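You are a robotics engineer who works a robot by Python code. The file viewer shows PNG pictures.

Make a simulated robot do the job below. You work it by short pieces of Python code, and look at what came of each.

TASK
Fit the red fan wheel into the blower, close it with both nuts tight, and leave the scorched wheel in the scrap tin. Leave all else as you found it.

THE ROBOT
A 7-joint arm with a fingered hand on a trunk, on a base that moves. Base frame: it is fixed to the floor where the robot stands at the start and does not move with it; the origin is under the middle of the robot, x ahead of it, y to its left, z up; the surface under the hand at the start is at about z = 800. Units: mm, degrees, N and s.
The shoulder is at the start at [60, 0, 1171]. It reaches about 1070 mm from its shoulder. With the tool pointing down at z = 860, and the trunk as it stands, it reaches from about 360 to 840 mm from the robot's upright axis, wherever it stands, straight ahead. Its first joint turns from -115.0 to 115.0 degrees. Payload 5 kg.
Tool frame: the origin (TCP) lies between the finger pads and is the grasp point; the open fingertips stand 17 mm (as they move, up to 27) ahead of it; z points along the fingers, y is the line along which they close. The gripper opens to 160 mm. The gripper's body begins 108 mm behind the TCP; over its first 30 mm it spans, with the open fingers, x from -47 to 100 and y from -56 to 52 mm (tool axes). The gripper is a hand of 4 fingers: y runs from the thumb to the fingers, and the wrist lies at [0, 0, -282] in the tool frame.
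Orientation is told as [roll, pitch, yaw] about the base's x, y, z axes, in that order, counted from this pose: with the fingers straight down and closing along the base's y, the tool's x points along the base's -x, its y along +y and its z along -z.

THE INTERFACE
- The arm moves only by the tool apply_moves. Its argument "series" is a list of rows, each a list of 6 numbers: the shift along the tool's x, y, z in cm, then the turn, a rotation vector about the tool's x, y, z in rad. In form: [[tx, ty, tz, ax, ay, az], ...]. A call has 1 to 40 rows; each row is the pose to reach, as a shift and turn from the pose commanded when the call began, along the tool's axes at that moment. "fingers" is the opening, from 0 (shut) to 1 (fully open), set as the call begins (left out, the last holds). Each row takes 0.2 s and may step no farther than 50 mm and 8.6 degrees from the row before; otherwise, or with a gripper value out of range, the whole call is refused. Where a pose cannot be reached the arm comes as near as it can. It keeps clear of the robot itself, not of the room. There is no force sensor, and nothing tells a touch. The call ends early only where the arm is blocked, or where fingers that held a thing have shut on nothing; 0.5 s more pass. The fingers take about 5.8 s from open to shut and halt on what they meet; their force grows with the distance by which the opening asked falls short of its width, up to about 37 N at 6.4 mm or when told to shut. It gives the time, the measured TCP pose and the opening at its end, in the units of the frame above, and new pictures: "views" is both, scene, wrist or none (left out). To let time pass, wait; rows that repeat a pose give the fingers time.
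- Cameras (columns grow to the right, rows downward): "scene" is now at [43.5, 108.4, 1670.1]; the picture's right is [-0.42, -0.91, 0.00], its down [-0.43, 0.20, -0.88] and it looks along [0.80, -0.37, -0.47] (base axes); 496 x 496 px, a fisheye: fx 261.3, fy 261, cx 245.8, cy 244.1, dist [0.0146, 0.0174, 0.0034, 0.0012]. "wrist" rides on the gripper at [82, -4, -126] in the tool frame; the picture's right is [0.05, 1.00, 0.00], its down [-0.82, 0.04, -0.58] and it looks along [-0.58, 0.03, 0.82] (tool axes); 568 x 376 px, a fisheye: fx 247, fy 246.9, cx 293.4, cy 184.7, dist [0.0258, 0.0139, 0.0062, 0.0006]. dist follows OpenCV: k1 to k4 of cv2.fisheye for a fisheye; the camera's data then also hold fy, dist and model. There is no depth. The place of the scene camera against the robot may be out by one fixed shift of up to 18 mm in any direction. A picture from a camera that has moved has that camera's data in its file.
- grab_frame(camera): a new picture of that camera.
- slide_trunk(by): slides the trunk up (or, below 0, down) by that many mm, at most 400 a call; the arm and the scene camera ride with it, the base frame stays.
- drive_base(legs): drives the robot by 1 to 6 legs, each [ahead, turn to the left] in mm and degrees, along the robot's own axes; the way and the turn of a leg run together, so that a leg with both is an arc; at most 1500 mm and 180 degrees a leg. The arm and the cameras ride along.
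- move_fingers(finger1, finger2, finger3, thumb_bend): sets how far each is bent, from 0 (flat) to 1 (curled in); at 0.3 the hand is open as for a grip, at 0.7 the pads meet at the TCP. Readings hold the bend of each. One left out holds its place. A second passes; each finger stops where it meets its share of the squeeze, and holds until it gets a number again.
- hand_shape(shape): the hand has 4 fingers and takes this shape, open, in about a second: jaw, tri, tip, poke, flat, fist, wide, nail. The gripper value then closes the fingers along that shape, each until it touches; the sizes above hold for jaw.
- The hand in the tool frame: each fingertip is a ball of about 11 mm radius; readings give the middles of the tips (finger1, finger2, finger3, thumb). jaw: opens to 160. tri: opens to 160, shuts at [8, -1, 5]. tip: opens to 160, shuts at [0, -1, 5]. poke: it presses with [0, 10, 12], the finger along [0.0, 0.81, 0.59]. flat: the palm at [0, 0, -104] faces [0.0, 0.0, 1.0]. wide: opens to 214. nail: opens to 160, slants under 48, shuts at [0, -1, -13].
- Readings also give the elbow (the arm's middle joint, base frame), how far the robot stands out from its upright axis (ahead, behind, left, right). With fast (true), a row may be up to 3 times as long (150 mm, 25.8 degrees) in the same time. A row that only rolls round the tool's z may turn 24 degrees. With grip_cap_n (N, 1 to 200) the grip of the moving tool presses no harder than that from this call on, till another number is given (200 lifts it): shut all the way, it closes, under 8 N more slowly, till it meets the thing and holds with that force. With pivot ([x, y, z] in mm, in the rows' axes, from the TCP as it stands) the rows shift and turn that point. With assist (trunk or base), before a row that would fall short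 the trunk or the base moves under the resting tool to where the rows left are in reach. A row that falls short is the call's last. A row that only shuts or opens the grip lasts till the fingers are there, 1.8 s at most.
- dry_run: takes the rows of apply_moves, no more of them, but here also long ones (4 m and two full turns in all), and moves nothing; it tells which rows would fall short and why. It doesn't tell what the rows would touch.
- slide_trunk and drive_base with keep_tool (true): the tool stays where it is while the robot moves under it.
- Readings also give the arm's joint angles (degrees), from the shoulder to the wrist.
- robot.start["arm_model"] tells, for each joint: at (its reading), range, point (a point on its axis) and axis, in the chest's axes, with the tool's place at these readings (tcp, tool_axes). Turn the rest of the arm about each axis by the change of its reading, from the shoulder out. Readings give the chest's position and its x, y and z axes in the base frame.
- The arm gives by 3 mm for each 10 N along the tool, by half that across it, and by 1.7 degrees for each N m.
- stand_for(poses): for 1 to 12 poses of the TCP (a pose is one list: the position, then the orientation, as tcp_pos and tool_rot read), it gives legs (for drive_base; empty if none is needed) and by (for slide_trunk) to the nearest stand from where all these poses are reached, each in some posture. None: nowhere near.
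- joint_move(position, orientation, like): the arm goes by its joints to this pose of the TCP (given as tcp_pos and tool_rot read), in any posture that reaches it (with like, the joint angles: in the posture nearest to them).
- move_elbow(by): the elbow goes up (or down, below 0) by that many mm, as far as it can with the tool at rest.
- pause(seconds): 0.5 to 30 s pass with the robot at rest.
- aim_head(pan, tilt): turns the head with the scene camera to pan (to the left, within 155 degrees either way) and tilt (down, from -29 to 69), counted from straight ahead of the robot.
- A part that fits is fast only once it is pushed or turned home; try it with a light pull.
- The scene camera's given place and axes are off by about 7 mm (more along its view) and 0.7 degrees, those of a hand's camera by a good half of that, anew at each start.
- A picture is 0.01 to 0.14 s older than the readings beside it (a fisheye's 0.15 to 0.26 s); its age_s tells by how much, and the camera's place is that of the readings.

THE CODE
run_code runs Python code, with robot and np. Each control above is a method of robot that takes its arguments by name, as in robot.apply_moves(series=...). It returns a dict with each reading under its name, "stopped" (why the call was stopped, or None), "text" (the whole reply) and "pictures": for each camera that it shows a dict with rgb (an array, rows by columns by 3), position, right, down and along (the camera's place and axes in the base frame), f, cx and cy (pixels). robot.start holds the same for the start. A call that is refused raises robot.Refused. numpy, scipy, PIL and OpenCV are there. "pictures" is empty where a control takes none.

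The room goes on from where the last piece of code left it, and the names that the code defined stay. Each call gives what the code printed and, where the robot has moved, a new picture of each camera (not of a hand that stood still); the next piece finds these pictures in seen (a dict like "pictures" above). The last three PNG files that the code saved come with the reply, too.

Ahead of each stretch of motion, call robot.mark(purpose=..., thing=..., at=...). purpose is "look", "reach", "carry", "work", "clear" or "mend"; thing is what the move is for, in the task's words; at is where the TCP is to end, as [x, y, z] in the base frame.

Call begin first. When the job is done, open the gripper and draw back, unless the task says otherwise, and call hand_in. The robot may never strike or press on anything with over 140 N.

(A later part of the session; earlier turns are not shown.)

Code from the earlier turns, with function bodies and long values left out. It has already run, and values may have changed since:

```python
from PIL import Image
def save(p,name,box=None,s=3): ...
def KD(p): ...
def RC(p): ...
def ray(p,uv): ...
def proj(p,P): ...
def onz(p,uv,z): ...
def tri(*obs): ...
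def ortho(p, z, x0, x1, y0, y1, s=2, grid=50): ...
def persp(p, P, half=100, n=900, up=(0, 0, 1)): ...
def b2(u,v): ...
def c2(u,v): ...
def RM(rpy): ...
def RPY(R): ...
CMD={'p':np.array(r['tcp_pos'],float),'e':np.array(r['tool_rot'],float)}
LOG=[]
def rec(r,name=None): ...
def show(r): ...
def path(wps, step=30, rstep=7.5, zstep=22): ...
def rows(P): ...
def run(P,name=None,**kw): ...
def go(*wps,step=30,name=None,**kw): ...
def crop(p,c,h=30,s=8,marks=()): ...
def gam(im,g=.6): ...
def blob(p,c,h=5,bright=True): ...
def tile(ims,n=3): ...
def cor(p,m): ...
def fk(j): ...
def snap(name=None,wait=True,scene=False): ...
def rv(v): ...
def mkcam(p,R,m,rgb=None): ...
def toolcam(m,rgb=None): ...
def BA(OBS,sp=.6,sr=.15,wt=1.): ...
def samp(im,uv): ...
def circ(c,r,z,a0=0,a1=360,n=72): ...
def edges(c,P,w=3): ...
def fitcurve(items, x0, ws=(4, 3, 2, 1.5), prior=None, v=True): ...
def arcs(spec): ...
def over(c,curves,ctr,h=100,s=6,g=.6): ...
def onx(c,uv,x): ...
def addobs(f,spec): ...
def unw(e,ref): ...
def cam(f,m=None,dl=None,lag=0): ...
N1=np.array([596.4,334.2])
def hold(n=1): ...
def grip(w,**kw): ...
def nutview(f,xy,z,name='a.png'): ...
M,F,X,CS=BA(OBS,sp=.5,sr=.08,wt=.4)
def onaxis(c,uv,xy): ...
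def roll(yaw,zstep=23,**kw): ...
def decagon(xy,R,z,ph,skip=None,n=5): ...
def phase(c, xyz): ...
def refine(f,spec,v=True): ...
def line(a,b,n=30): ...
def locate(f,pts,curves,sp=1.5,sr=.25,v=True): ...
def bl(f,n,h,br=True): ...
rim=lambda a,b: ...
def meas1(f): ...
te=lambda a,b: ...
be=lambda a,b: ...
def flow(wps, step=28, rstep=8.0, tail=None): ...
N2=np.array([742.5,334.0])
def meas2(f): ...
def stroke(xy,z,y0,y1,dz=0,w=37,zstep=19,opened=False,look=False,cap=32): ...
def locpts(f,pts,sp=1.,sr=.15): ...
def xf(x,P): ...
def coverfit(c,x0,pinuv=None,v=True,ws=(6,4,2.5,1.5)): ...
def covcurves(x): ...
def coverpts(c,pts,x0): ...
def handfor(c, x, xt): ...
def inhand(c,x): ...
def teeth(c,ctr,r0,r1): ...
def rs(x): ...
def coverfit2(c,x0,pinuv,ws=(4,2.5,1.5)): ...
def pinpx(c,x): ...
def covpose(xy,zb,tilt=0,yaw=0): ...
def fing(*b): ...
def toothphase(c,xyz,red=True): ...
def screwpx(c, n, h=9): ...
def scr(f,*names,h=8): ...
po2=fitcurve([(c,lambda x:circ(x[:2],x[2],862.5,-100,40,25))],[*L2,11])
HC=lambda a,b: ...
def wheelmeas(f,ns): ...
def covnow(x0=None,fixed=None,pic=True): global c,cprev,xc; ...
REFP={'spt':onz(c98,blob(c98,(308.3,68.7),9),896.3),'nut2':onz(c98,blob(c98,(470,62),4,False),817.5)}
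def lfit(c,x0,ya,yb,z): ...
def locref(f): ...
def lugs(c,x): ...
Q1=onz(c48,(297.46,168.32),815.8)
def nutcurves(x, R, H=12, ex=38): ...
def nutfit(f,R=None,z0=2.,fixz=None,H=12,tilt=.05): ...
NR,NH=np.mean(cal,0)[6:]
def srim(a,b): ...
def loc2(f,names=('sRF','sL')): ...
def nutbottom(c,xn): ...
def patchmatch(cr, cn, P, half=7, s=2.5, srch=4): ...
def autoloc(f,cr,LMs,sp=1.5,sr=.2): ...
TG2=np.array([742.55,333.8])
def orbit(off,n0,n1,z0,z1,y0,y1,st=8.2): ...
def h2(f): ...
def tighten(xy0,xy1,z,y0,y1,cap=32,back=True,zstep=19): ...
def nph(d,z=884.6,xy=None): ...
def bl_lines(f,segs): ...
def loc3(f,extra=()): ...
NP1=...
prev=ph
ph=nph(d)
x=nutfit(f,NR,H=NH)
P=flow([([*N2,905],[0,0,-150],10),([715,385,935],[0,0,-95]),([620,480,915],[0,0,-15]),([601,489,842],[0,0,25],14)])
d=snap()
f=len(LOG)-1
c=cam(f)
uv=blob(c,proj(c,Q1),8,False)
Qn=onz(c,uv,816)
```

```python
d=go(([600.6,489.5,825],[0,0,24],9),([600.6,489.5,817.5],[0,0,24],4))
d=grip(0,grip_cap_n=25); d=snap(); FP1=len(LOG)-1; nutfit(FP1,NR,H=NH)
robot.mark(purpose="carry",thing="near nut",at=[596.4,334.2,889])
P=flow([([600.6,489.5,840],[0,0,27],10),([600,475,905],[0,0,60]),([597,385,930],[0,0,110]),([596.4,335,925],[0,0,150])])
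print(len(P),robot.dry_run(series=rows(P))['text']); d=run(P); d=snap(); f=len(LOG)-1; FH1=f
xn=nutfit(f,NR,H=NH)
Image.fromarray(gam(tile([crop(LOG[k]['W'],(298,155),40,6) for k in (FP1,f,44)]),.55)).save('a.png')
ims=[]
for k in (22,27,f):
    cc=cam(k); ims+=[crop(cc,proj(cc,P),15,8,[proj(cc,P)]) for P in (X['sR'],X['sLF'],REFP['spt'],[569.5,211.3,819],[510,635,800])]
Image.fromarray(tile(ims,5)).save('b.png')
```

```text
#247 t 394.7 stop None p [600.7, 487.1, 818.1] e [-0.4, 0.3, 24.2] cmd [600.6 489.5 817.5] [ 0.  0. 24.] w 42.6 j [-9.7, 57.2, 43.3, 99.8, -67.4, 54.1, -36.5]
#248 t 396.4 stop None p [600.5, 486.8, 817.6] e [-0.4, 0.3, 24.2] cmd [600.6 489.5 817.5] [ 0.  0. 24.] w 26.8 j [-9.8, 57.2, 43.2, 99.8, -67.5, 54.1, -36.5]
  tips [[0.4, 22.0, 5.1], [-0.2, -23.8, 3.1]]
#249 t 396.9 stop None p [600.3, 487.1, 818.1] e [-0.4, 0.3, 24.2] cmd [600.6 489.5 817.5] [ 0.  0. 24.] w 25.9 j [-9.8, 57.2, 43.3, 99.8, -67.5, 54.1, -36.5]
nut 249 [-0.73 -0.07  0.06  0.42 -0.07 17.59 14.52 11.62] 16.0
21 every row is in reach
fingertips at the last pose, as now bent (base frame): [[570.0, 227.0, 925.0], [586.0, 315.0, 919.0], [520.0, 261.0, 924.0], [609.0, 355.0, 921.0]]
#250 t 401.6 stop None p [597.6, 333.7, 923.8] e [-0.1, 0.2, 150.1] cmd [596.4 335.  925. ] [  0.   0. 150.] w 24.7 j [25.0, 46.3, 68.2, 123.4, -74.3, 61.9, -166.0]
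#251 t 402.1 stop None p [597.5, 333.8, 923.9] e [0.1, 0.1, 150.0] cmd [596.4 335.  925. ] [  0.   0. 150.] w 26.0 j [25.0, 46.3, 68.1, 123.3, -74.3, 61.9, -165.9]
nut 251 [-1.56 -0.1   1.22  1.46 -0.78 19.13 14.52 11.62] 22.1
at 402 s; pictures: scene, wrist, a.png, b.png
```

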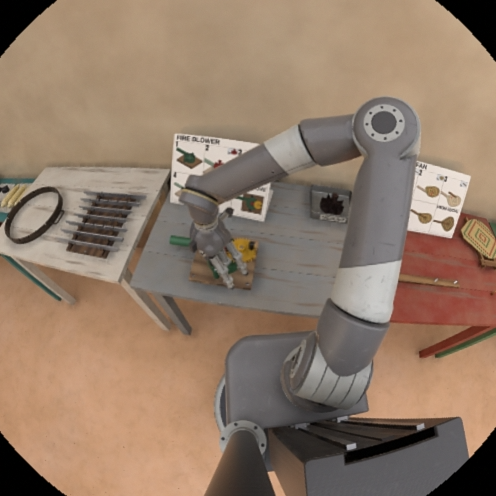

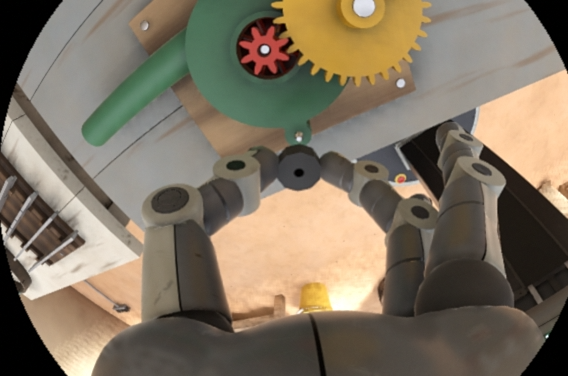

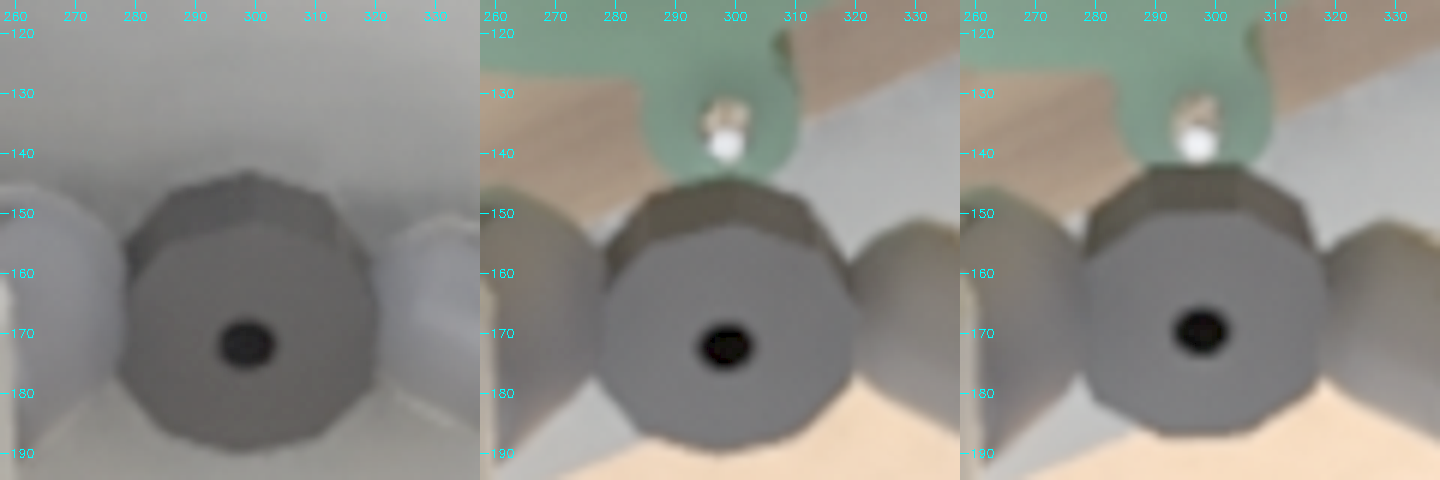

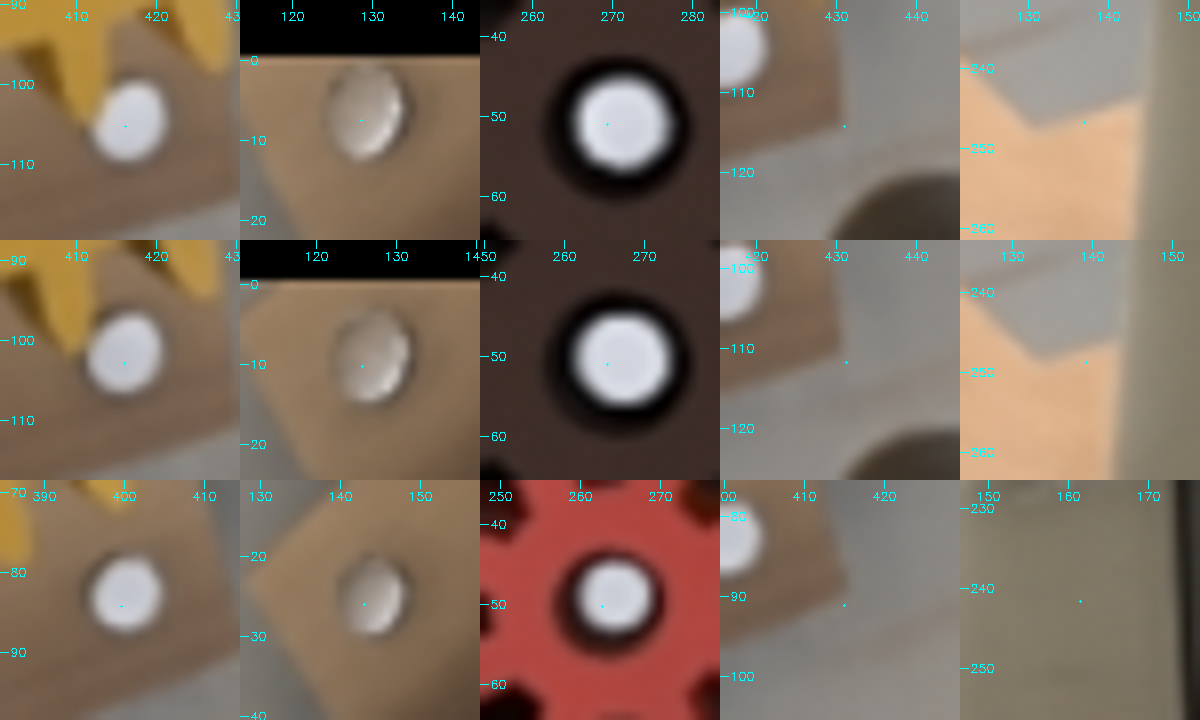

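```python
c27=CS[27]
R1P=dict(sR=onz(c27,(416,101.6),820.7),sLF=onz(c27,(126.6,8.8),820.6),spt=onz(c27,blob(c27,(267,50),10),896.3))
def lfit2(c,a,b):
    a=np.array(a,float);b=np.array(b,float);n=np.cross(b-a,[0,0,1]);n/=np.linalg.norm(n)
    x=fitcurve([(c,lambda x:line(a+n*x[0],b+n*x[1],12))],[0,0],v=False); print(x,end=''); return line(a+n*x[0],b+n*x[1],12)
R1L=[lfit2(c27,[569.5,218,819],[569.5,280,819]),lfit2(c27,[610,430.3,819],[675,430.2,819]),lfit2(c27,[510,190,800],[510,240,800]),lfit2(c27,[510.5,360,800],[510.5,440,800])]
def loc1(f):
    c0=cam(f); pts=[(R1P['spt'],blob(c0,proj(c0,R1P['spt']),10))]
    for k in ('sR','sLF'):
        uv,q=patchmatch(c27,c0,R1P[k],half=6)
        if q>.8: pts.append((R1P[k],uv))
        else: print(' skip',k,round(q,2))
    return locate(f,pts,R1L,sp=1.5,sr=.2)
print()
for k,z in ((22,885.95),(27,886.55),(32,887.15),(37,887.75)):
    cc=loc1(k); print('   ',onz(cc,blob(cc,(299,170),9,False),z))
TG1=onz(c27,blob(c27,(299,170),9,False),886.55)[:2]
c=loc1(FH1); xn[:3]=onz(toolcam(M),blob(c,(299,172),9,False),.8); st=onz(c,(298.5,138.7),876.4); nb=nutbottom(c,xn); print('target',TG1,'stud',st,'nut',nb)
d=go((CMD['p']+np.r_[TG1,879.5]-nb,[0,0,155],7)); d=snap(); f=len(LOG)-1
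c=loc1(f); nb=nutbottom(c,xn); print(nb,blob(c,(299,172),9,False))
```

```text
[0.37 0.26][-0.46 -0.51][-0.54 -0.97][0.2 0. ]
 skip sLF 0.74
locate 22 [-0.35  0.61 -0.18  0.09  0.01  0.02] 2.2 57
    [596.07 334.09 885.95]
locate 27 [-0.48  0.67  1.03  0.15  0.05 -0.01] 5.2 63
    [596.12 334.03 886.55]
 skip sLF 0.53
locate 32 [-0.06  1.92  0.18  0.19  0.03 -0.09] 4.8 58
    [596.12 334.06 887.15]
 skip sLF 0.52
locate 37 [-1.79  1.24 -0.12  0.15  0.02 -0.08] 4.3 59
    [596.14 334.   887.75]
locate 251 [-0.85  1.08  0.23  0.12 -0.14 -0.12] 8.3 59
target [596.09 334.  ] stud [596.45 333.95 876.4 ] nut [595.5  336.02 905.33]
#252 t 403.4 stop None p [596.4, 330.6, 899.0] e [0.2, 0.2, 154.7] cmd [597.  333.  899.2] [  0.   0. 155.] w 26.0 j [23.1, 48.6, 64.9, 123.8, -77.3, 59.7, -167.7]
#253 t 403.9 stop None p [596.4, 330.5, 899.0] e [0.2, 0.2, 154.7] cmd [597.  333.  899.2] [  0.   0. 155.] w 26.0 j [23.1, 48.5, 64.9, 123.8, -77.3, 59.7, -167.7]
locate 253 [-0.28  2.4  -0.89  0.1  -0.05 -0.04] 4.1 62
[594.87 333.88 879.31] [298.8  172.36]
at 404 s; pictures: scene, wrist
```

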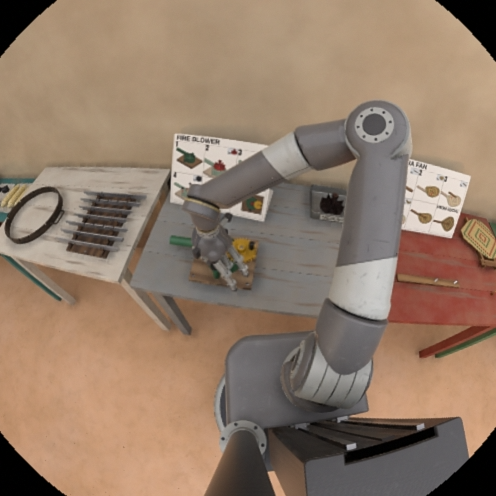

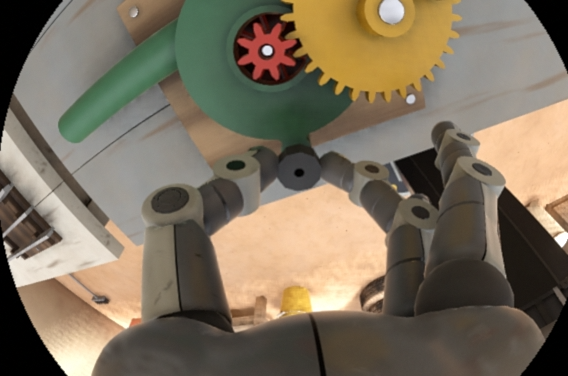

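```python
d=go((CMD['p']+[1.4,.1,-1],CMD['e'],2),(CMD['p']+[1.4,.1,-8],CMD['e'],1.8)); d=snap(); f=len(LOG)-1
c=loc1(f); x=nutfit(f,NR,H=NH); print(nutbottom(c,xn),c['tp']+c['tR']@x[:3],blob(c,(299,172),9,False))
```

```text
#254 t 405.3 stop None p [597.0, 331.4, 891.3] e [0.2, 0.2, 154.6] cmd [598.4 333.1 891.2] [  0.   0. 155.] w 25.9 j [22.6, 49.1, 64.0, 123.5, -77.8, 59.2, -167.4]
#255 t 405.8 stop None p [597.1, 331.5, 891.3] e [0.2, 0.2, 154.7] cmd [598.4 333.1 891.2] [  0.   0. 155.] w 26.1 j [22.6, 49.1, 64.0, 123.5, -77.8, 59.2, -167.4]
locate 255 [ 1.03  1.37  0.83  0.17 -0.02 -0.08] 4.8 65
nut 255 [-1.04 -0.16  0.58  1.91 -3.57 19.08 14.52 11.62] 23.1
[596.88 333.88 873.33] [597.26 333.46 891.55] [298.52 172.27]
at 406 s; pictures: scene, wrist
```

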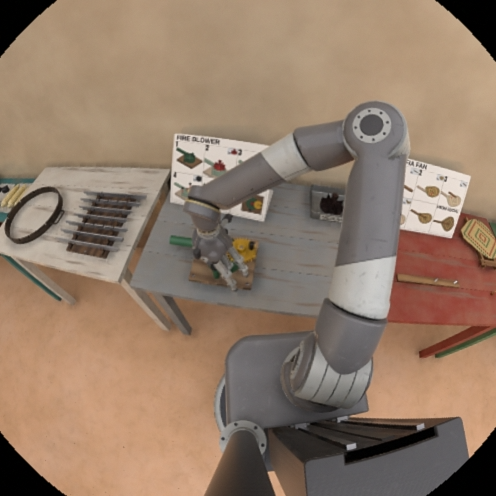

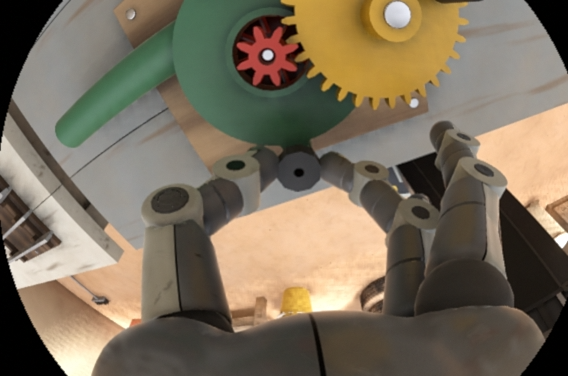

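```python
robot.mark(purpose="work",thing="near nut",at=[596.4,334.2,886])
d=go((CMD['p']+[-1,.6,-5.2],CMD['e'],1.9)); d=snap(); f=len(LOG)-1
def h1(f):
    c=loc1(f); q=onaxis(c,blob(c,(299,170),9,False),TG1); ph=phase(c,q); print('  NUT',q,'phase',round(ph,1),'in tool',c['tR'].T@(q-c['tp'])); return q,ph
q,ph=h1(f); x=nutfit(f,NR,H=NH); zn=q[2]
if zn<889.3 and abs(x[4])<2.5:
    d=run(path([([596.8,334,886],[0,0,147]),([596.8,334,886],[0,0,50]),([*N1,885.5],[0,0,42]),([*N1,885.5],[0,0,-55])],rstep=8.3,zstep=17))
    grip(38); d=run(path([([*N1,888.5],[0,0,-47]),([*N1,888.5],[0,0,155])],rstep=8.3,zstep=23)); d=snap()
    q,ph=h1(len(LOG)-1); print('DROP',zn-q[2]); zn=q[2]
```

```text
#256 t 406.8 stop None p [597.9, 333.2, 887.5] e [0.3, 0.2, 154.6] cmd [597.4 333.7 886. ] [  0.   0. 155.] w 25.9 j [22.0, 49.5, 63.4, 123.4, -78.3, 58.9, -166.8]
#257 t 407.3 stop None p [598.3, 333.3, 887.3] e [0.3, 0.2, 154.6] cmd [597.4 333.7 886. ] [  0.   0. 155.] w 25.9 j [21.9, 49.6, 63.3, 123.3, -78.3, 58.9, -166.8]
locate 257 [-0.43  0.4   0.03  0.26  0.02 -0.05] 5.3 64
  NUT [596.13 334.11 888.2 ] phase 25.9 in tool [-1.74  0.37 -0.87]
nut 257 [-1.76  0.42 -0.52  0.93 -0.69 19.02 14.52 11.62] 25.4
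#258 t 410.5 stop None p [595.4, 333.8, 887.3] e [0.2, -0.1, -54.7] cmd [596.4 334.2 885.5] [  0.   0. -55.] w 26.0 j [5.3, 35.0, 41.3, 123.9, -51.6, 41.1, 32.2]
#259 t 412.0 stop None p [596.7, 332.3, 886.1] e [0.2, -0.2, -54.7] cmd [596.4 334.2 885.5] [  0.   0. -55.] w 39.0 j [5.3, 35.1, 41.1, 123.9, -51.8, 41.0, 32.2]
  tips [[-0.1, 29.2, 5.8], [0.2, -31.7, 3.9]]
#260 t 414.5 stop None p [597.5, 332.1, 889.1] e [0.3, 0.0, 155.3] cmd [596.4 334.2 888.5] [  0.   0. 155.] w 39.0 j [22.9, 50.9, 64.8, 123.5, -80.0, 60.3, -167.1]
#261 t 415.0 stop None p [597.3, 332.5, 889.0] e [0.2, 0.1, 155.0] cmd [596.4 334.2 888.5] [  0.   0. 155.] w 39.0 j [22.9, 50.9, 64.8, 123.5, -79.9, 60.3, -166.8]
locate 261 [-1.14  1.68 -0.72  0.24  0.14  0.11] 4.5 66
  NUT [596.11 334.06 887.67] phase 34.7 in tool [0.01 0.12 0.62]
DROP 0.5311639341309728
at 415 s; pictures: scene, wrist
```

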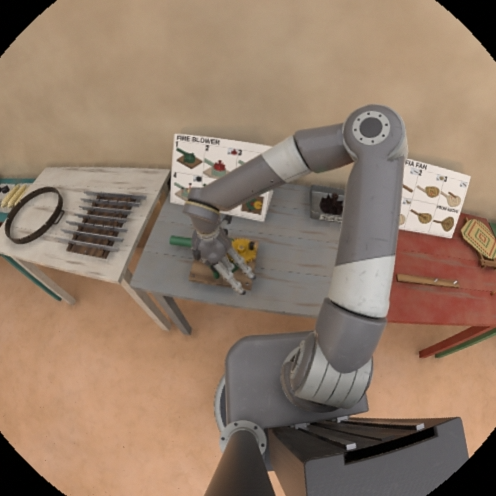

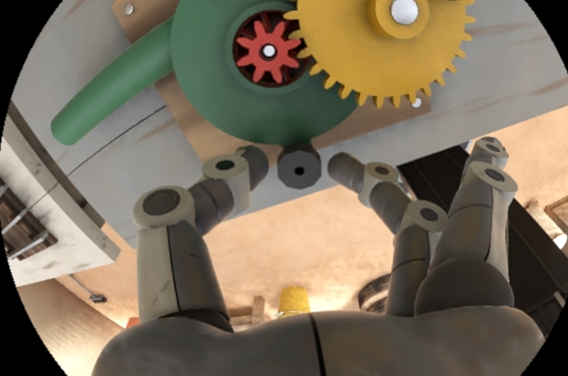

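```python
for i in range(5):
    d=tighten(N1,N1,max(zn+.7,886.6),155,-58); q,ph=h1(len(LOG)-1); drop=zn-q[2]; zn=q[2]; print('DROP',round(drop,2))
    if drop<.15: break
```

```text
#262 t 416.5 stop None p [595.7, 333.4, 888.6] e [0.3, 0.1, 154.9] cmd [596.4 334.2 888.5] [  0.   0. 155.] w 25.4 j [22.8, 50.9, 64.7, 123.5, -79.9, 60.3, -166.7]
  tips [[-0.2, 20.4, 4.6], [-0.3, -22.8, 2.9]]
#263 t 419.4 stop None p [594.5, 332.6, 886.9] e [0.3, 0.0, -58.2] cmd [596.4 334.2 887.8] [  0.   0. -58.] w 25.5 j [9.1, 36.9, 45.8, 124.0, -56.5, 43.3, 38.3]
#264 t 420.9 stop None p [595.1, 333.1, 888.0] e [0.1, 0.0, -57.7] cmd [596.4 334.2 887.8] [  0.   0. -58.] w 37.3 j [9.2, 36.9, 46.0, 123.9, -56.5, 43.6, 37.8]
  tips [[-0.1, 30.2, 6.3], [0.5, -30.7, 4.7]]
#265 t 423.4 stop None p [595.7, 334.4, 887.7] e [0.0, 0.1, 155.2] cmd [596.4 334.2 887.8] [  0.   0. 155.] w 36.5 j [24.4, 53.2, 66.9, 123.6, -83.2, 62.7, -166.2]
#266 t 423.9 stop None p [595.7, 334.1, 887.7] e [0.0, 0.0, 155.0] cmd [596.4 334.2 887.8] [  0.   0. 155.] w 36.5 j [24.4, 53.2, 66.9, 123.7, -83.2, 62.7, -165.9]
locate 266 [ 1.07  0.17 -0.34  0.23 -0.03 -0.09] 3.6 66
  NUT [596.11 334.04 887.22] phase 5.9 in tool [-0.5   0.49  0.14]
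DROP 0.44
#267 t 425.4 stop None p [597.1, 332.8, 885.7] e [0.1, 0.0, 154.9] cmd [596.4 334.2 887.8] [  0.   0. 155.] w 22.1 j [24.3, 53.3, 66.8, 123.6, -83.2, 62.7, -165.8]
  tips [[-0.4, 21.3, 6.2], [-0.2, -22.7, 3.8]]
#268 t 428.4 stop None p [593.9, 333.8, 887.1] e [-0.1, -0.1, -58.4] cmd [596.4 334.2 887.3] [  0.   0. -58.] w 22.0 j [15.7, 42.1, 54.3, 123.8, -66.7, 49.6, 43.1]
#269 t 429.9 stop None p [596.7, 331.2, 887.3] e [-0.1, -0.1, -58.1] cmd [596.4 334.2 887.3] [  0.   0. -58.] w 36.9 j [15.9, 42.1, 54.5, 123.7, -66.6, 49.8, 42.5]
  tips [[-0.3, 29.4, 6.0], [-0.4, -31.4, 3.5]]
#270 t 432.5 stop None p [596.2, 332.2, 888.3] e [0.2, 0.1, 155.2] cmd [596.4 334.2 887.3] [  0.   0. 155.] w 36.9 j [24.6, 53.9, 67.6, 123.7, -84.1, 63.9, -166.2]
#271 t 433.0 stop None p [596.0, 332.4, 888.1] e [0.3, 0.1, 155.1] cmd [596.4 334.2 887.3] [  0.   0. 155.] w 36.9 j [24.6, 53.9, 67.6, 123.7, -84.1, 63.9, -165.9]
locate 271 [-0.67  1.87 -0.31  0.25 -0.01 -0.12] 6.1 66
  NUT [596.11 334.06 886.42] phase 9.8 in tool [ 0.8  -0.14  1.38]
DROP 0.81
#272 t 434.9 stop None p [598.0, 333.3, 887.6] e [0.4, 0.1, 155.1] cmd [596.4 334.2 887.3] [  0.   0. 155.] w 22.9 j [24.5, 54.0, 67.5, 123.6, -84.1, 63.9, -165.9]
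  tips [[0.5, 21.4, 5.7], [-0.3, -22.7, 4.4]]
#273 t 437.7 stop None p [596.8, 334.1, 887.4] e [-0.1, 0.0, -58.1] cmd [596.4 334.2 886.5] [  0.   0. -58.] w 22.9 j [17.9, 44.4, 57.3, 123.8, -70.5, 52.1, 44.3]
#274 t 439.8 stop None p [596.8, 333.5, 885.3] e [-0.2, -0.1, -57.9] cmd [596.4 334.2 886.5] [  0.   0. -58.] w 38.8 j [17.9, 44.6, 57.2, 123.6, -70.5, 52.2, 43.9]
  tips [[-0.5, 29.2, 6.0], [0.1, -30.7, 4.4]]
#275 t 442.3 stop None p [596.2, 333.1, 887.0] e [0.1, 0.0, 155.1] cmd [596.4 334.2 886.5] [  0.   0. 155.] w 38.9 j [24.9, 54.8, 68.1, 123.7, -85.2, 64.6, -165.7]
#276 t 442.9 stop None p [596.4, 333.0, 886.8] e [0.1, 0.0, 154.7] cmd [596.4 334.2 886.5] [  0.   0. 155.] w 38.9 j [24.9, 54.8, 68.1, 123.7, -85.2, 64.6, -165.4]
locate 276 [-0.82  1.19 -0.43  0.16 -0.03  0.12] 2.3 66
  NUT [596.1  334.03 885.95] phase 12.9 in tool [ 0.54 -0.07  0.42]
DROP 0.47
#277 t 444.4 stop None p [596.5, 332.6, 884.8] e [0.2, 0.0, 154.7] cmd [596.4 334.2 886.5] [  0.   0. 155.] w 24.6 j [24.8, 54.8, 68.0, 123.7, -85.3, 64.7, -165.4]
  tips [[0.1, 21.8, 5.6], [0.2, -23.0, 3.1]]
#278 t 447.2 stop None p [597.0, 333.2, 885.1] e [0.1, -0.1, -58.5] cmd [596.4 334.2 886.1] [  0.   0. -58.] w 23.8 j [19.7, 46.8, 59.9, 123.8, -74.6, 54.7, 46.3]
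#279 t 448.8 stop None p [599.2, 333.6, 885.2] e [0.0, -0.3, -58.1] cmd [596.4 334.2 886.1] [  0.   0. -58.] w 39.5 j [19.8, 46.8, 59.9, 123.6, -74.6, 55.0, 45.5]
  tips [[0.3, 29.9, 5.5], [0.0, -32.9, 3.9]]
#280 t 451.4 stop None p [596.8, 332.8, 887.5] e [-0.1, 0.0, 155.0] cmd [596.4 334.2 886.1] [  0.   0. 155.] w 39.5 j [25.3, 55.2, 68.4, 123.9, -86.0, 64.9, -165.5]
#281 t 451.9 stop None p [596.5, 332.7, 887.3] e [0.0, -0.1, 154.8] cmd [596.4 334.2 886.1] [  0.   0. 155.] w 39.5 j [25.3, 55.2, 68.4, 123.9, -86.0, 64.8, -165.2]
locate 281 [-0.62  0.79 -1.03  0.18 -0.14  0.06] 4.6 66
  NUT [596.11 334.05 885.41] phase 13.9 in tool [-0.03 -0.6   0.86]
DROP 0.54
#282 t 453.4 stop None p [596.0, 333.4, 886.1] e [0.1, -0.1, 154.8] cmd [596.4 334.2 886.1] [  0.   0. 155.] w 24.2 j [25.2, 55.3, 68.3, 123.8, -86.0, 64.9, -165.3]
  tips [[-0.1, 20.2, 5.6], [-0.6, -23.8, 2.6]]
#283 t 456.2 stop None p [596.3, 333.5, 885.7] e [0.0, 0.1, -58.2] cmd [596.4 334.2 886. ] [  0.   0. -58.] w 23.9 j [21.3, 48.9, 62.2, 123.7, -77.3, 56.9, 46.4]
#284 t 457.8 stop None p [596.8, 332.1, 887.0] e [-0.1, 0.0, -57.8] cmd [596.4 334.2 886. ] [  0.   0. -58.] w 38.8 j [21.4, 48.8, 62.2, 123.6, -77.1, 57.2, 45.7]
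  tips [[-0.2, 29.7, 5.5], [0.2, -32.3, 3.1]]
#285 t 460.3 stop None p [596.7, 332.9, 887.3] e [0.1, 0.0, 155.2] cmd [596.4 334.2 886. ] [  0.   0. 155.] w 38.8 j [25.4, 55.7, 68.9, 123.8, -86.5, 65.6, -165.4]
#286 t 460.8 stop None p [596.7, 332.9, 887.3] e [0.0, 0.0, 155.1] cmd [596.4 334.2 886. ] [  0.   0. 155.] w 38.8 j [25.4, 55.7, 68.9, 123.8, -86.5, 65.6, -165.3]
locate 286 [-0.96  1.04 -1.49  0.13 -0.05 -0.22] 5.0 66
  NUT [596.09 334.   884.68] phase 15.4 in tool [ 0.29 -0.21  1.13]
DROP 0.74
at 461 s; pictures: scene, wrist
```

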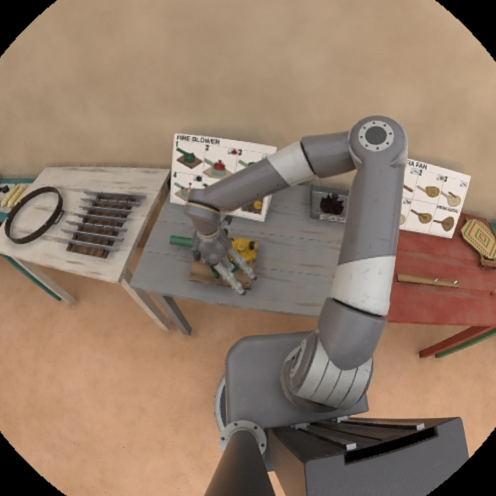

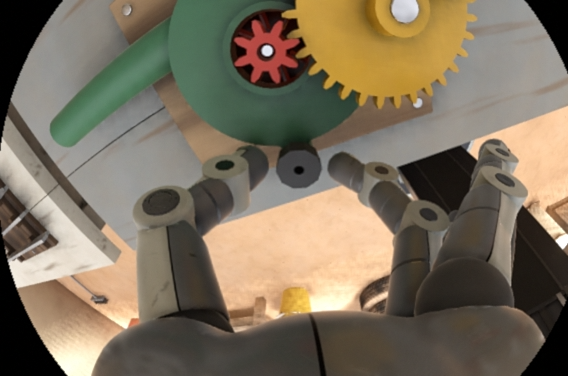

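```python
robot.mark(purpose="work",thing="near nut",at=[596.4,334.2,885.9])
tighten(N1,N1,886.5,155,-58,back=False)
d=snap(); ph=nph(d)
```

```text
#287 t 462.3 stop None p [595.9, 333.0, 884.7] e [0.2, 0.0, 155.1] cmd [596.4 334.2 886. ] [  0.   0. 155.] w 23.9 j [25.3, 55.7, 68.8, 123.8, -86.5, 65.6, -165.4]
  tips [[0.1, 19.5, 6.1], [-0.4, -23.9, 3.3]]
#288 t 465.2 stop None p [596.6, 334.1, 885.1] e [0.2, 0.1, -58.1] cmd [596.4 334.2 885.9] [  0.   0. -58.] w 23.8 j [22.6, 50.6, 64.1, 123.9, -80.0, 59.0, 47.2]
#289 t 465.7 stop None p [596.6, 334.1, 885.1] e [0.2, 0.0, -57.8] cmd [596.4 334.2 885.9] [  0.   0. -58.] w 23.8 j [22.6, 50.5, 64.1, 123.9, -80.0, 59.0, 46.9]
   yaw -57.8 world phase 17.6 rel -14.6 px [298.  170.1] w 23.8 tips x [0.1 0.4]
at 466 s; pictures: scene, wrist
```

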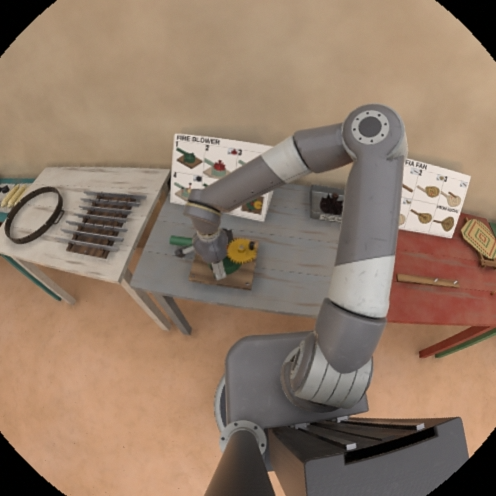

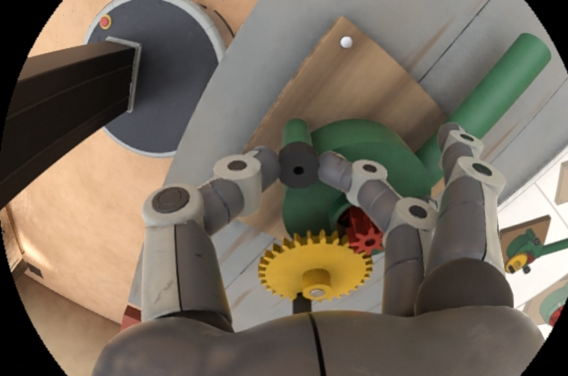

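```python
grip(38)
d=run(path([(CMD['p'],[0,0,99.6]),([*N1,885.5],[0,0,107.6])],rstep=8.3,zstep=23))
d=grip(0,grip_cap_n=200)
d=roll(60,zstep=12); d=snap(); ph=nph(d)
```

```text
#290 t 467.2 stop None p [596.4, 332.2, 885.6] e [0.1, 0.0, -57.9] cmd [596.4 334.2 885.9] [  0.   0. -58.] w 38.5 j [22.6, 50.5, 64.1, 123.8, -79.8, 59.2, 46.7]
  tips [[-0.1, 30.3, 6.2], [0.1, -32.8, 4.0]]
#291 t 469.4 stop None p [596.5, 332.3, 885.6] e [0.1, -0.1, 107.4] cmd [596.4 334.2 885.5] [  0.    0.  107.6] w 38.2 j [25.3, 55.5, 68.4, 123.7, -85.9, 64.9, -118.1]
#292 t 471.6 stop None p [596.6, 332.2, 885.1] e [0.2, 0.0, 107.4] cmd [596.4 334.2 885.5] [  0.    0.  107.6] w 23.5 j [25.2, 55.5, 68.3, 123.6, -85.8, 65.0, -118.1]
  tips [[-0.7, 21.7, 6.7], [-0.4, -23.0, 3.8]]
#293 t 472.9 stop None p [596.1, 332.6, 885.4] e [-0.1, 0.1, 60.2] cmd [596.4 334.2 885.5] [ 0.  0. 60.] w 23.2 j [24.5, 54.2, 67.4, 123.7, -84.5, 63.7, -70.7]
#294 t 473.5 stop None p [596.0, 332.6, 885.3] e [-0.1, 0.1, 60.3] cmd [596.4 334.2 885.5] [ 0.  0. 60.] w 23.2 j [24.5, 54.2, 67.4, 123.8, -84.5, 63.6, -70.9]
   yaw 60.3 world phase 19.1 rel 12.8 px [299.  169.6] w 23.2 tips x [ 0.  -0.4]
at 473 s; pictures: scene, wrist
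```

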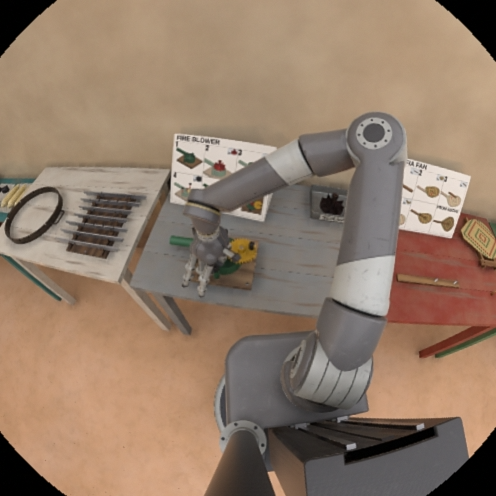

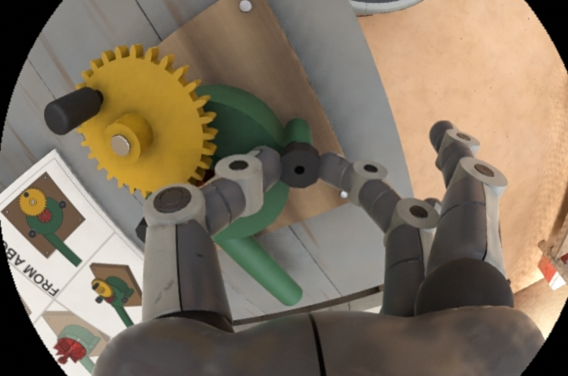

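```python
from PIL import Image
def cz(f):
    im=cam(f)['rgb'][130:210,250:350].astype(float)/255
    im=(np.clip(im,0,1)**0.5*255).astype(np.uint8)
    return np.array(Image.fromarray(im).resize((600,480),Image.BICUBIC))
Image.fromarray(np.hstack([cz(289),cz(294)])).save('nn.png')
```

```text
at 473 s; pictures: nn.png
```

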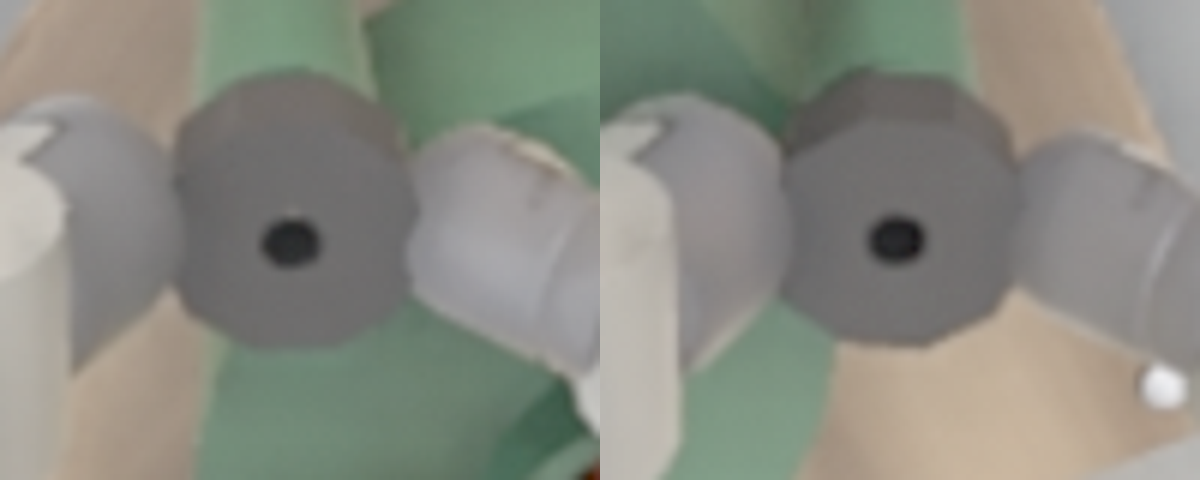

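```python
print(LOG[294].keys())
for i,d in enumerate(LOG):
    if i>200 and np.linalg.norm(np.array(d['p'][:2])-[742.5,334])<8:
        print(i,round(d['t'],1),d['p'],d['e'],d.get('cmd',None),d['w'],d['tips'][[1,3]].tolist())
```

```text
dict_keys(['p', 'e', 'tips', 'w', 'W', 'S', 'cmd', 'j', 'name', 'r'])
Traceback (most recent call last):
  File "code100", line 4, in <module>
    print(i,round(d['t'],1),d['p'],d['e'],d.get('cmd',None),d['w'],d['tips'][[1,3]].tolist())
                  ~^^^^^
KeyError: 't'
at 473 s; pictures: none, as the robot has not moved
```

```python
for i,d in enumerate(LOG):
    if i>215 and np.linalg.norm(np.array(d['p'][:2])-[742.5,334])<8:
        s=''
        if d['W'] is not None and d['w']<30:
            try:
                c=cam(i); tcx=toolcam(M,c['rgb']); uv=blob(c,(299,170),9,False); q=c['tp']+c['tR']@onz(tcx,uv,1.); ph=phase(c,q); s=(round(ph,1),round((ph-d['e'][2]-90+18)%36-18,1))
            except Exception as ex: s=str(ex)
        print(i,d['p'],d['e'],d['cmd'],d['w'],d['tips'][[1,3],0].tolist(),s)
```

```text
216 [740.4 333.7 885.5] [-0.1  0.  29.9] (array([742.3, 334.7, 886.3]), array([ 0.,  0., 30.])) 24.5 [-0.6, -0.4] 
217 [742.  334.7 885.5] [  -0.2   -0.1 -105.2] (array([742.5, 334. , 885.7]), array([   0.,    0., -105.])) 24.3 [-0.6, -0.4] 
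218 [742.  334.7 885.5] [  -0.1   -0.1 -105.2] (array([742.5, 334. , 885.7]), array([   0.,    0., -105.])) 24.3 [-0.6, -0.4] (np.float64(28.8), np.float64(8.0))
219 [742.3 334.6 885.4] [   0.1    0.  -125.1] (array([742.5, 334. , 885.7]), array([   0.,    0., -125.])) 24.3 [-0.4, -0.4] 
220 [742.3 334.6 885.4] [   0.2    0.  -125.1] (array([742.5, 334. , 885.7]), array([   0.,    0., -125.])) 24.3 [-0.4, -0.4] (np.float64(5.8), np.float64(4.9))
221 [742.4 334.5 885.3] [   0.2    0.  -142.9] (array([742.5, 334. , 885.7]), array([   0.,    0., -143.])) 24.3 [-0.4, -0.4] 
222 [742.4 334.5 885.3] [   0.2    0.  -142.9] (array([742.5, 334. , 885.7]), array([   0.,    0., -143.])) 24.3 [-0.4, -0.4] (np.float64(23.9), np.float64(4.8))
223 [742.2 334.3 885.4] [   0.2    0.1 -160.2] (array([742.5, 334. , 885.7]), array([   0.,    0., -160.])) 24.2 [0.5, -0.4] 
224 [742.2 334.3 885.5] [   0.3    0.2 -160. ] (array([742.5, 334. , 885.7]), array([   0.,    0., -160.])) 24.2 [0.5, -0.4] (np.float64(8.9), np.float64(6.9))
225 [742.1 332.1 885.7] [   0.2    0.  -160. ] (array([742.5, 334. , 885.7]), array([   0.,    0., -160.])) 39.1 [-0.1, -0.2] 
226 [742.3 331.7 885.6] [  0.   -0.4 -44.9] (array([742.5, 334. , 885.7]), array([  0.,   0., -45.])) 39.1 [-0.1, -0.2] 
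227 [742.2 331.6 885.6] [  0.1  -0.3 -45.3] (array([742.5, 334. , 885.7]), array([  0.,   0., -45.])) 39.1 [-0.1, -0.2] 
228 [744.4 331.2 884.9] [  0.2  -0.3 -45.3] (array([742.5, 334. , 885.7]), array([  0.,   0., -45.])) 24.5 [0.1, 0.5] 
229 [741.8 331.  884.2] [ -0.1  -0.2 -60.2] (array([742.5, 334. , 885.7]), array([  0.,   0., -60.])) 24.4 [-0.4, 0.5] 
230 [741.8 331.  884.2] [ -0.1  -0.2 -60.2] (array([742.5, 334. , 885.7]), array([  0.,   0., -60.])) 24.4 [-0.4, 0.5] (np.float64(32.6), np.float64(2.8))
231 [741.7 331.5 885.2] [ -0.1  -0.2 -74.8] (array([742.5, 334. , 885.7]), array([  0.,   0., -75.])) 24.4 [-0.4, 0.5] 
232 [741.7 331.5 885.2] [ -0.1  -0.2 -74.8] (array([742.5, 334. , 885.7]), array([  0.,   0., -75.])) 24.4 [-0.4, 0.5] (np.float64(21.3), np.float64(6.1))
233 [741.5 330.1 883.9] [  0.2  -0.4 -89.8] (array([742.5, 334. , 885.7]), array([  0.,   0., -90.])) 24.4 [-0.4, 0.5] 
234 [741.5 330.1 883.8] [  0.1  -0.4 -89.8] (array([742.5, 334. , 885.7]), array([  0.,   0., -90.])) 24.4 [-0.4, 0.5] (np.float64(6.7), np.float64(6.5))
235 [740.5 330.9 885.8] [  -0.1   -0.3 -104.7] (array([742.5, 334. , 885.7]), array([   0.,    0., -105.])) 24.3 [-0.4, 0.5] 
236 [740.5 330.9 885.8] [   0.1   -0.3 -104.5] (array([742.5, 334. , 885.7]), array([   0.,    0., -105.])) 24.3 [-0.4, 0.5] (np.float64(27.6), np.float64(6.1))
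237 [740.1 332.8 884.8] [   0.    -0.6 -119.5] (array([742.5, 334. , 885.7]), array([   0.,    0., -120.])) 24.5 [-0.4, 0.5] 
238 [740.1 332.7 884.9] [   0.    -0.6 -119.6] (array([742.5, 334. , 885.7]), array([   0.,    0., -120.])) 24.5 [-0.4, 0.5] (np.float64(23.1), np.float64(16.7))
239 [739.9 333.3 884.7] [   0.1   -0.3 -139.2] (array([742.5, 334. , 885.7]), array([   0.,    0., -140.])) 24.5 [-0.4, 0.5] 
240 [740.  333.3 884.8] [   0.2   -0.3 -139.2] (array([742.5, 334. , 885.7]), array([   0.,    0., -140.])) 24.5 [-0.4, 0.5] (np.float64(8.1), np.float64(-14.7))
241 [739.5 332.8 885.4] [   0.3    0.  -156.7] (array([742.5, 334. , 885.7]), array([   0.,    0., -158.])) 24.2 [-0.4, 0.5] 
242 [739.5 332.8 885.4] [   0.3    0.  -156.7] (array([742.5, 334. , 885.7]), array([   0.,    0., -158.])) 24.2 [-0.4, 0.5] (np.float64(32.8), np.float64(-8.5))
243 [743.5 332.2 885.8] [   0.2    0.  -157.9] (array([742.5, 334. , 885.7]), array([   0.,    0., -158.])) 42.5 [1.0, 0.6] 
244 [743.4 332.3 885.8] [   0.2    0.  -157.8] (array([742.5, 334. , 885.7]), array([   0.,    0., -158.])) 42.5 [1.0, 0.6]
at 473 s; pictures: none, as the robot has not moved
```

```python
d=roll(25,zstep=7); d=snap(); ph=nph(d)
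```

```text
#295 t 474.8 stop None p [596.5, 332.7, 885.3] e [-0.2, 0.3, 25.8] cmd [596.4 334.2 885.5] [ 0.  0. 25.] w 23.2 j [23.9, 53.4, 66.5, 123.5, -83.2, 62.9, -36.9]
#296 t 475.3 stop None p [596.5, 332.7, 885.3] e [-0.1, 0.4, 26.1] cmd [596.4 334.2 885.5] [ 0.  0. 25.] w 23.2 j [24.0, 53.4, 66.5, 123.5, -83.2, 62.8, -37.1]
   yaw 26.1 world phase 30.4 rel -13.7 px [299. 169.] w 23.2 tips x [ 0.  -0.4]
at 475 s; pictures: scene, wrist
```

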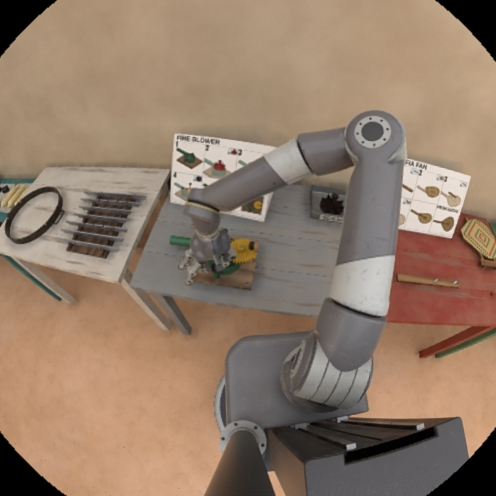

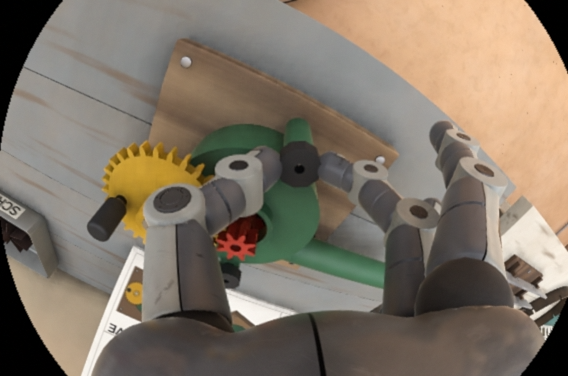

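```python
d=roll(0,zstep=7); d=snap(); ph=nph(d)
```

```text
#297 t 476.5 stop None p [596.5, 332.4, 885.8] e [0.1, -0.1, 1.3] cmd [596.4 334.2 885.5] [0. 0. 0.] w 23.3 j [23.8, 52.6, 66.0, 123.9, -82.7, 61.6, -11.8]
#298 t 477.0 stop None p [596.5, 332.5, 885.8] e [0.1, -0.2, 1.4] cmd [596.4 334.2 885.5] [0. 0. 0.] w 23.3 j [23.8, 52.6, 66.0, 123.9, -82.7, 61.6, -11.9]
   yaw 1.4 world phase 4.9 rel -14.5 px [299.  168.5] w 23.3 tips x [ 0.  -0.4]
at 477 s; pictures: scene, wrist
```

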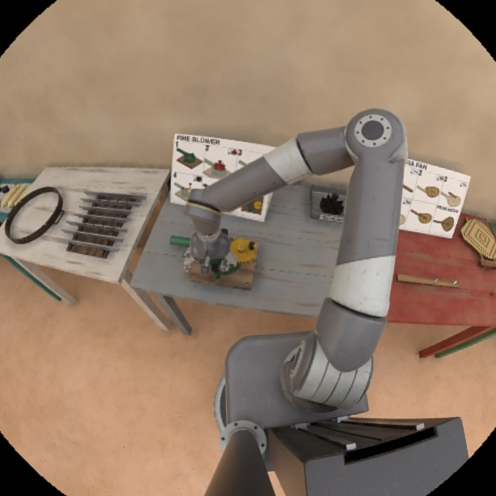

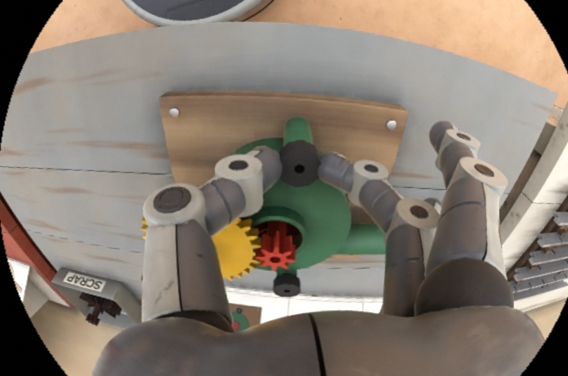

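```python
d=roll(-22,zstep=7); d=snap(); ph=nph(d)
Image.fromarray(np.vstack([np.hstack([cz(294),cz(296)]),np.hstack([cz(298),cz(300)])])).save('nn.png')
```

```text
#299 t 478.0 stop None p [600.5, 330.6, 885.2] e [0.1, -0.2, -21.3] cmd [596.4 334.2 885.5] [  0.   0. -22.] w 22.7 j [23.5, 51.7, 65.2, 123.6, -81.8, 60.8, 10.1]
#300 t 478.5 stop None p [600.7, 330.6, 885.3] e [0.1, -0.4, -21.2] cmd [596.4 334.2 885.5] [  0.   0. -22.] w 22.7 j [23.6, 51.7, 65.2, 123.6, -81.7, 60.8, 9.9]
   yaw -21.2 world phase 14.2 rel 17.4 px [299.2 161.6] w 22.7 tips x [ 0.9 -0.4]
at 479 s; pictures: scene, wrist, nn.png
```

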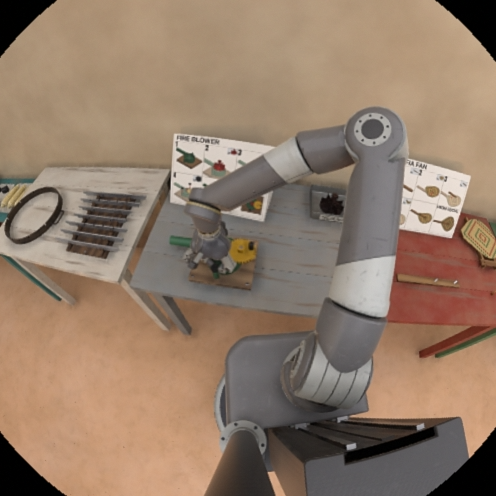

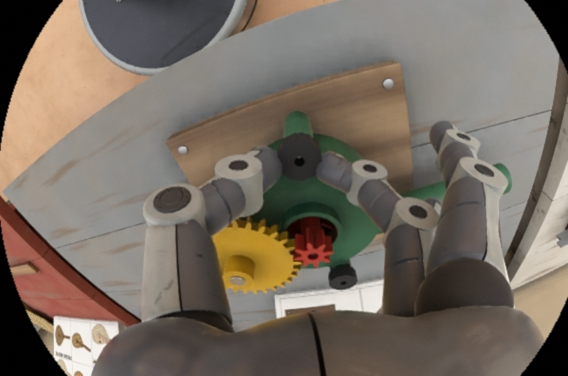

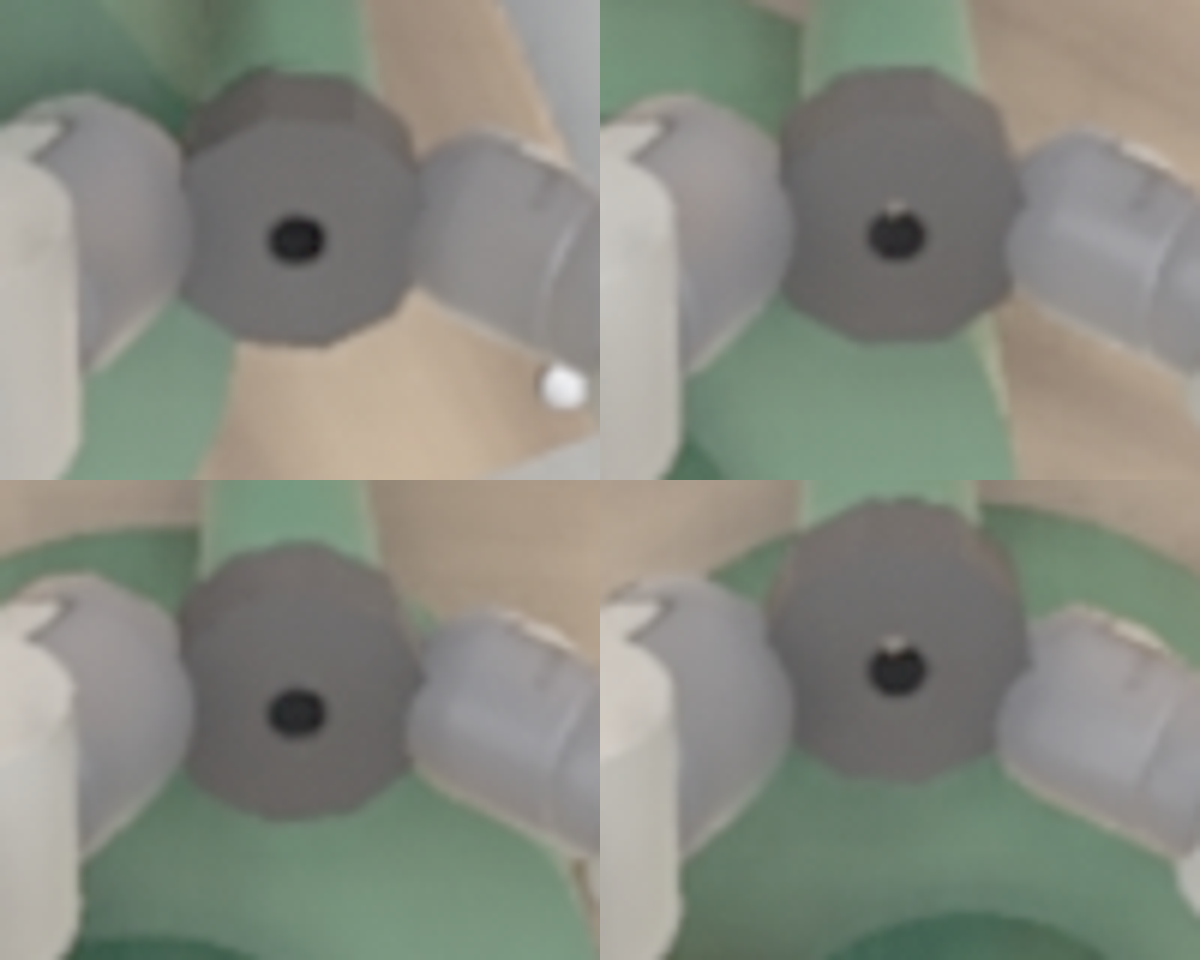

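```python
from scipy.optimize import least_squares
import matplotlib
def rim(f,zt=1.):
    c=cam(f); tcx=toolcam(M,c['rgb']); uv=blob(c,(299,166),10,False); uv=blob(c,uv,9,False); q=onz(tcx,uv,zt)
    im=np.sqrt(c['rgb'].astype(float))
    out=[]
    # tool frame: image-down side is -x
    for a0,z in ((180,zt),(0,zt+NH)):
        A=np.arange(a0-52,a0+52.1,1.5); rs=np.arange(11.5,17.01,.05); R=[]
        for a in A:
            P=np.c_[q[0]+rs*np.cos(np.radians(a)),q[1]+rs*np.sin(np.radians(a)),np.full(len(rs),z)]
            s=samp(im,proj(tcx,P)); g=np.linalg.norm(s[12:]-s[:-12],axis=1); k=g.argmax(); w=np.clip(g-g[k]*.6,0,None); w[np.abs(np.arange(len(g))-k)>16]=0
            R.append((w*rs[6:-6]).sum()/w.sum())
        R=np.array(R); a=np.radians(A)
        X=np.c_[np.ones_like(a),np.cos(a),np.sin(a),np.cos(10*a),np.sin(10*a)]
        x=least_squares(lambda x:X@x-R,np.r_[14,0,0,0,0],loss='cauchy',f_scale=.1).x
        corner=np.degrees(np.arctan2(x[4],x[3]))/10
        # corner direction in world
        v=c['tR']@np.array([np.cos(np.radians(corner+18)),np.sin(np.radians(corner+18)),0]); out.append((round(np.degrees(np.arctan2(v[1],v[0]))%36,1),round(np.hypot(x[3],x[4]),2),round(np.std(X@x-R),2)))
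    return out
for f in [i for i in range(215,len(LOG)) if LOG[i]['W'] is not None and LOG[i]['p'][2]<892 and LOG[i]['p'][2]>880]:
    d=LOG[f]
    try: print(f,d['p'],d['e'][2],d['cmd'][1][2],d['w'],[tuple(map(float,o)) for o in rim(f)])
    except Exception as ex: print(f,ex)
```

```text
Traceback (most recent call last):
  File "code106", line 2, in <module>
    import matplotlib
ModuleNotFoundError: No module named 'matplotlib'
at 479 s; pictures: none, as the robot has not moved
```

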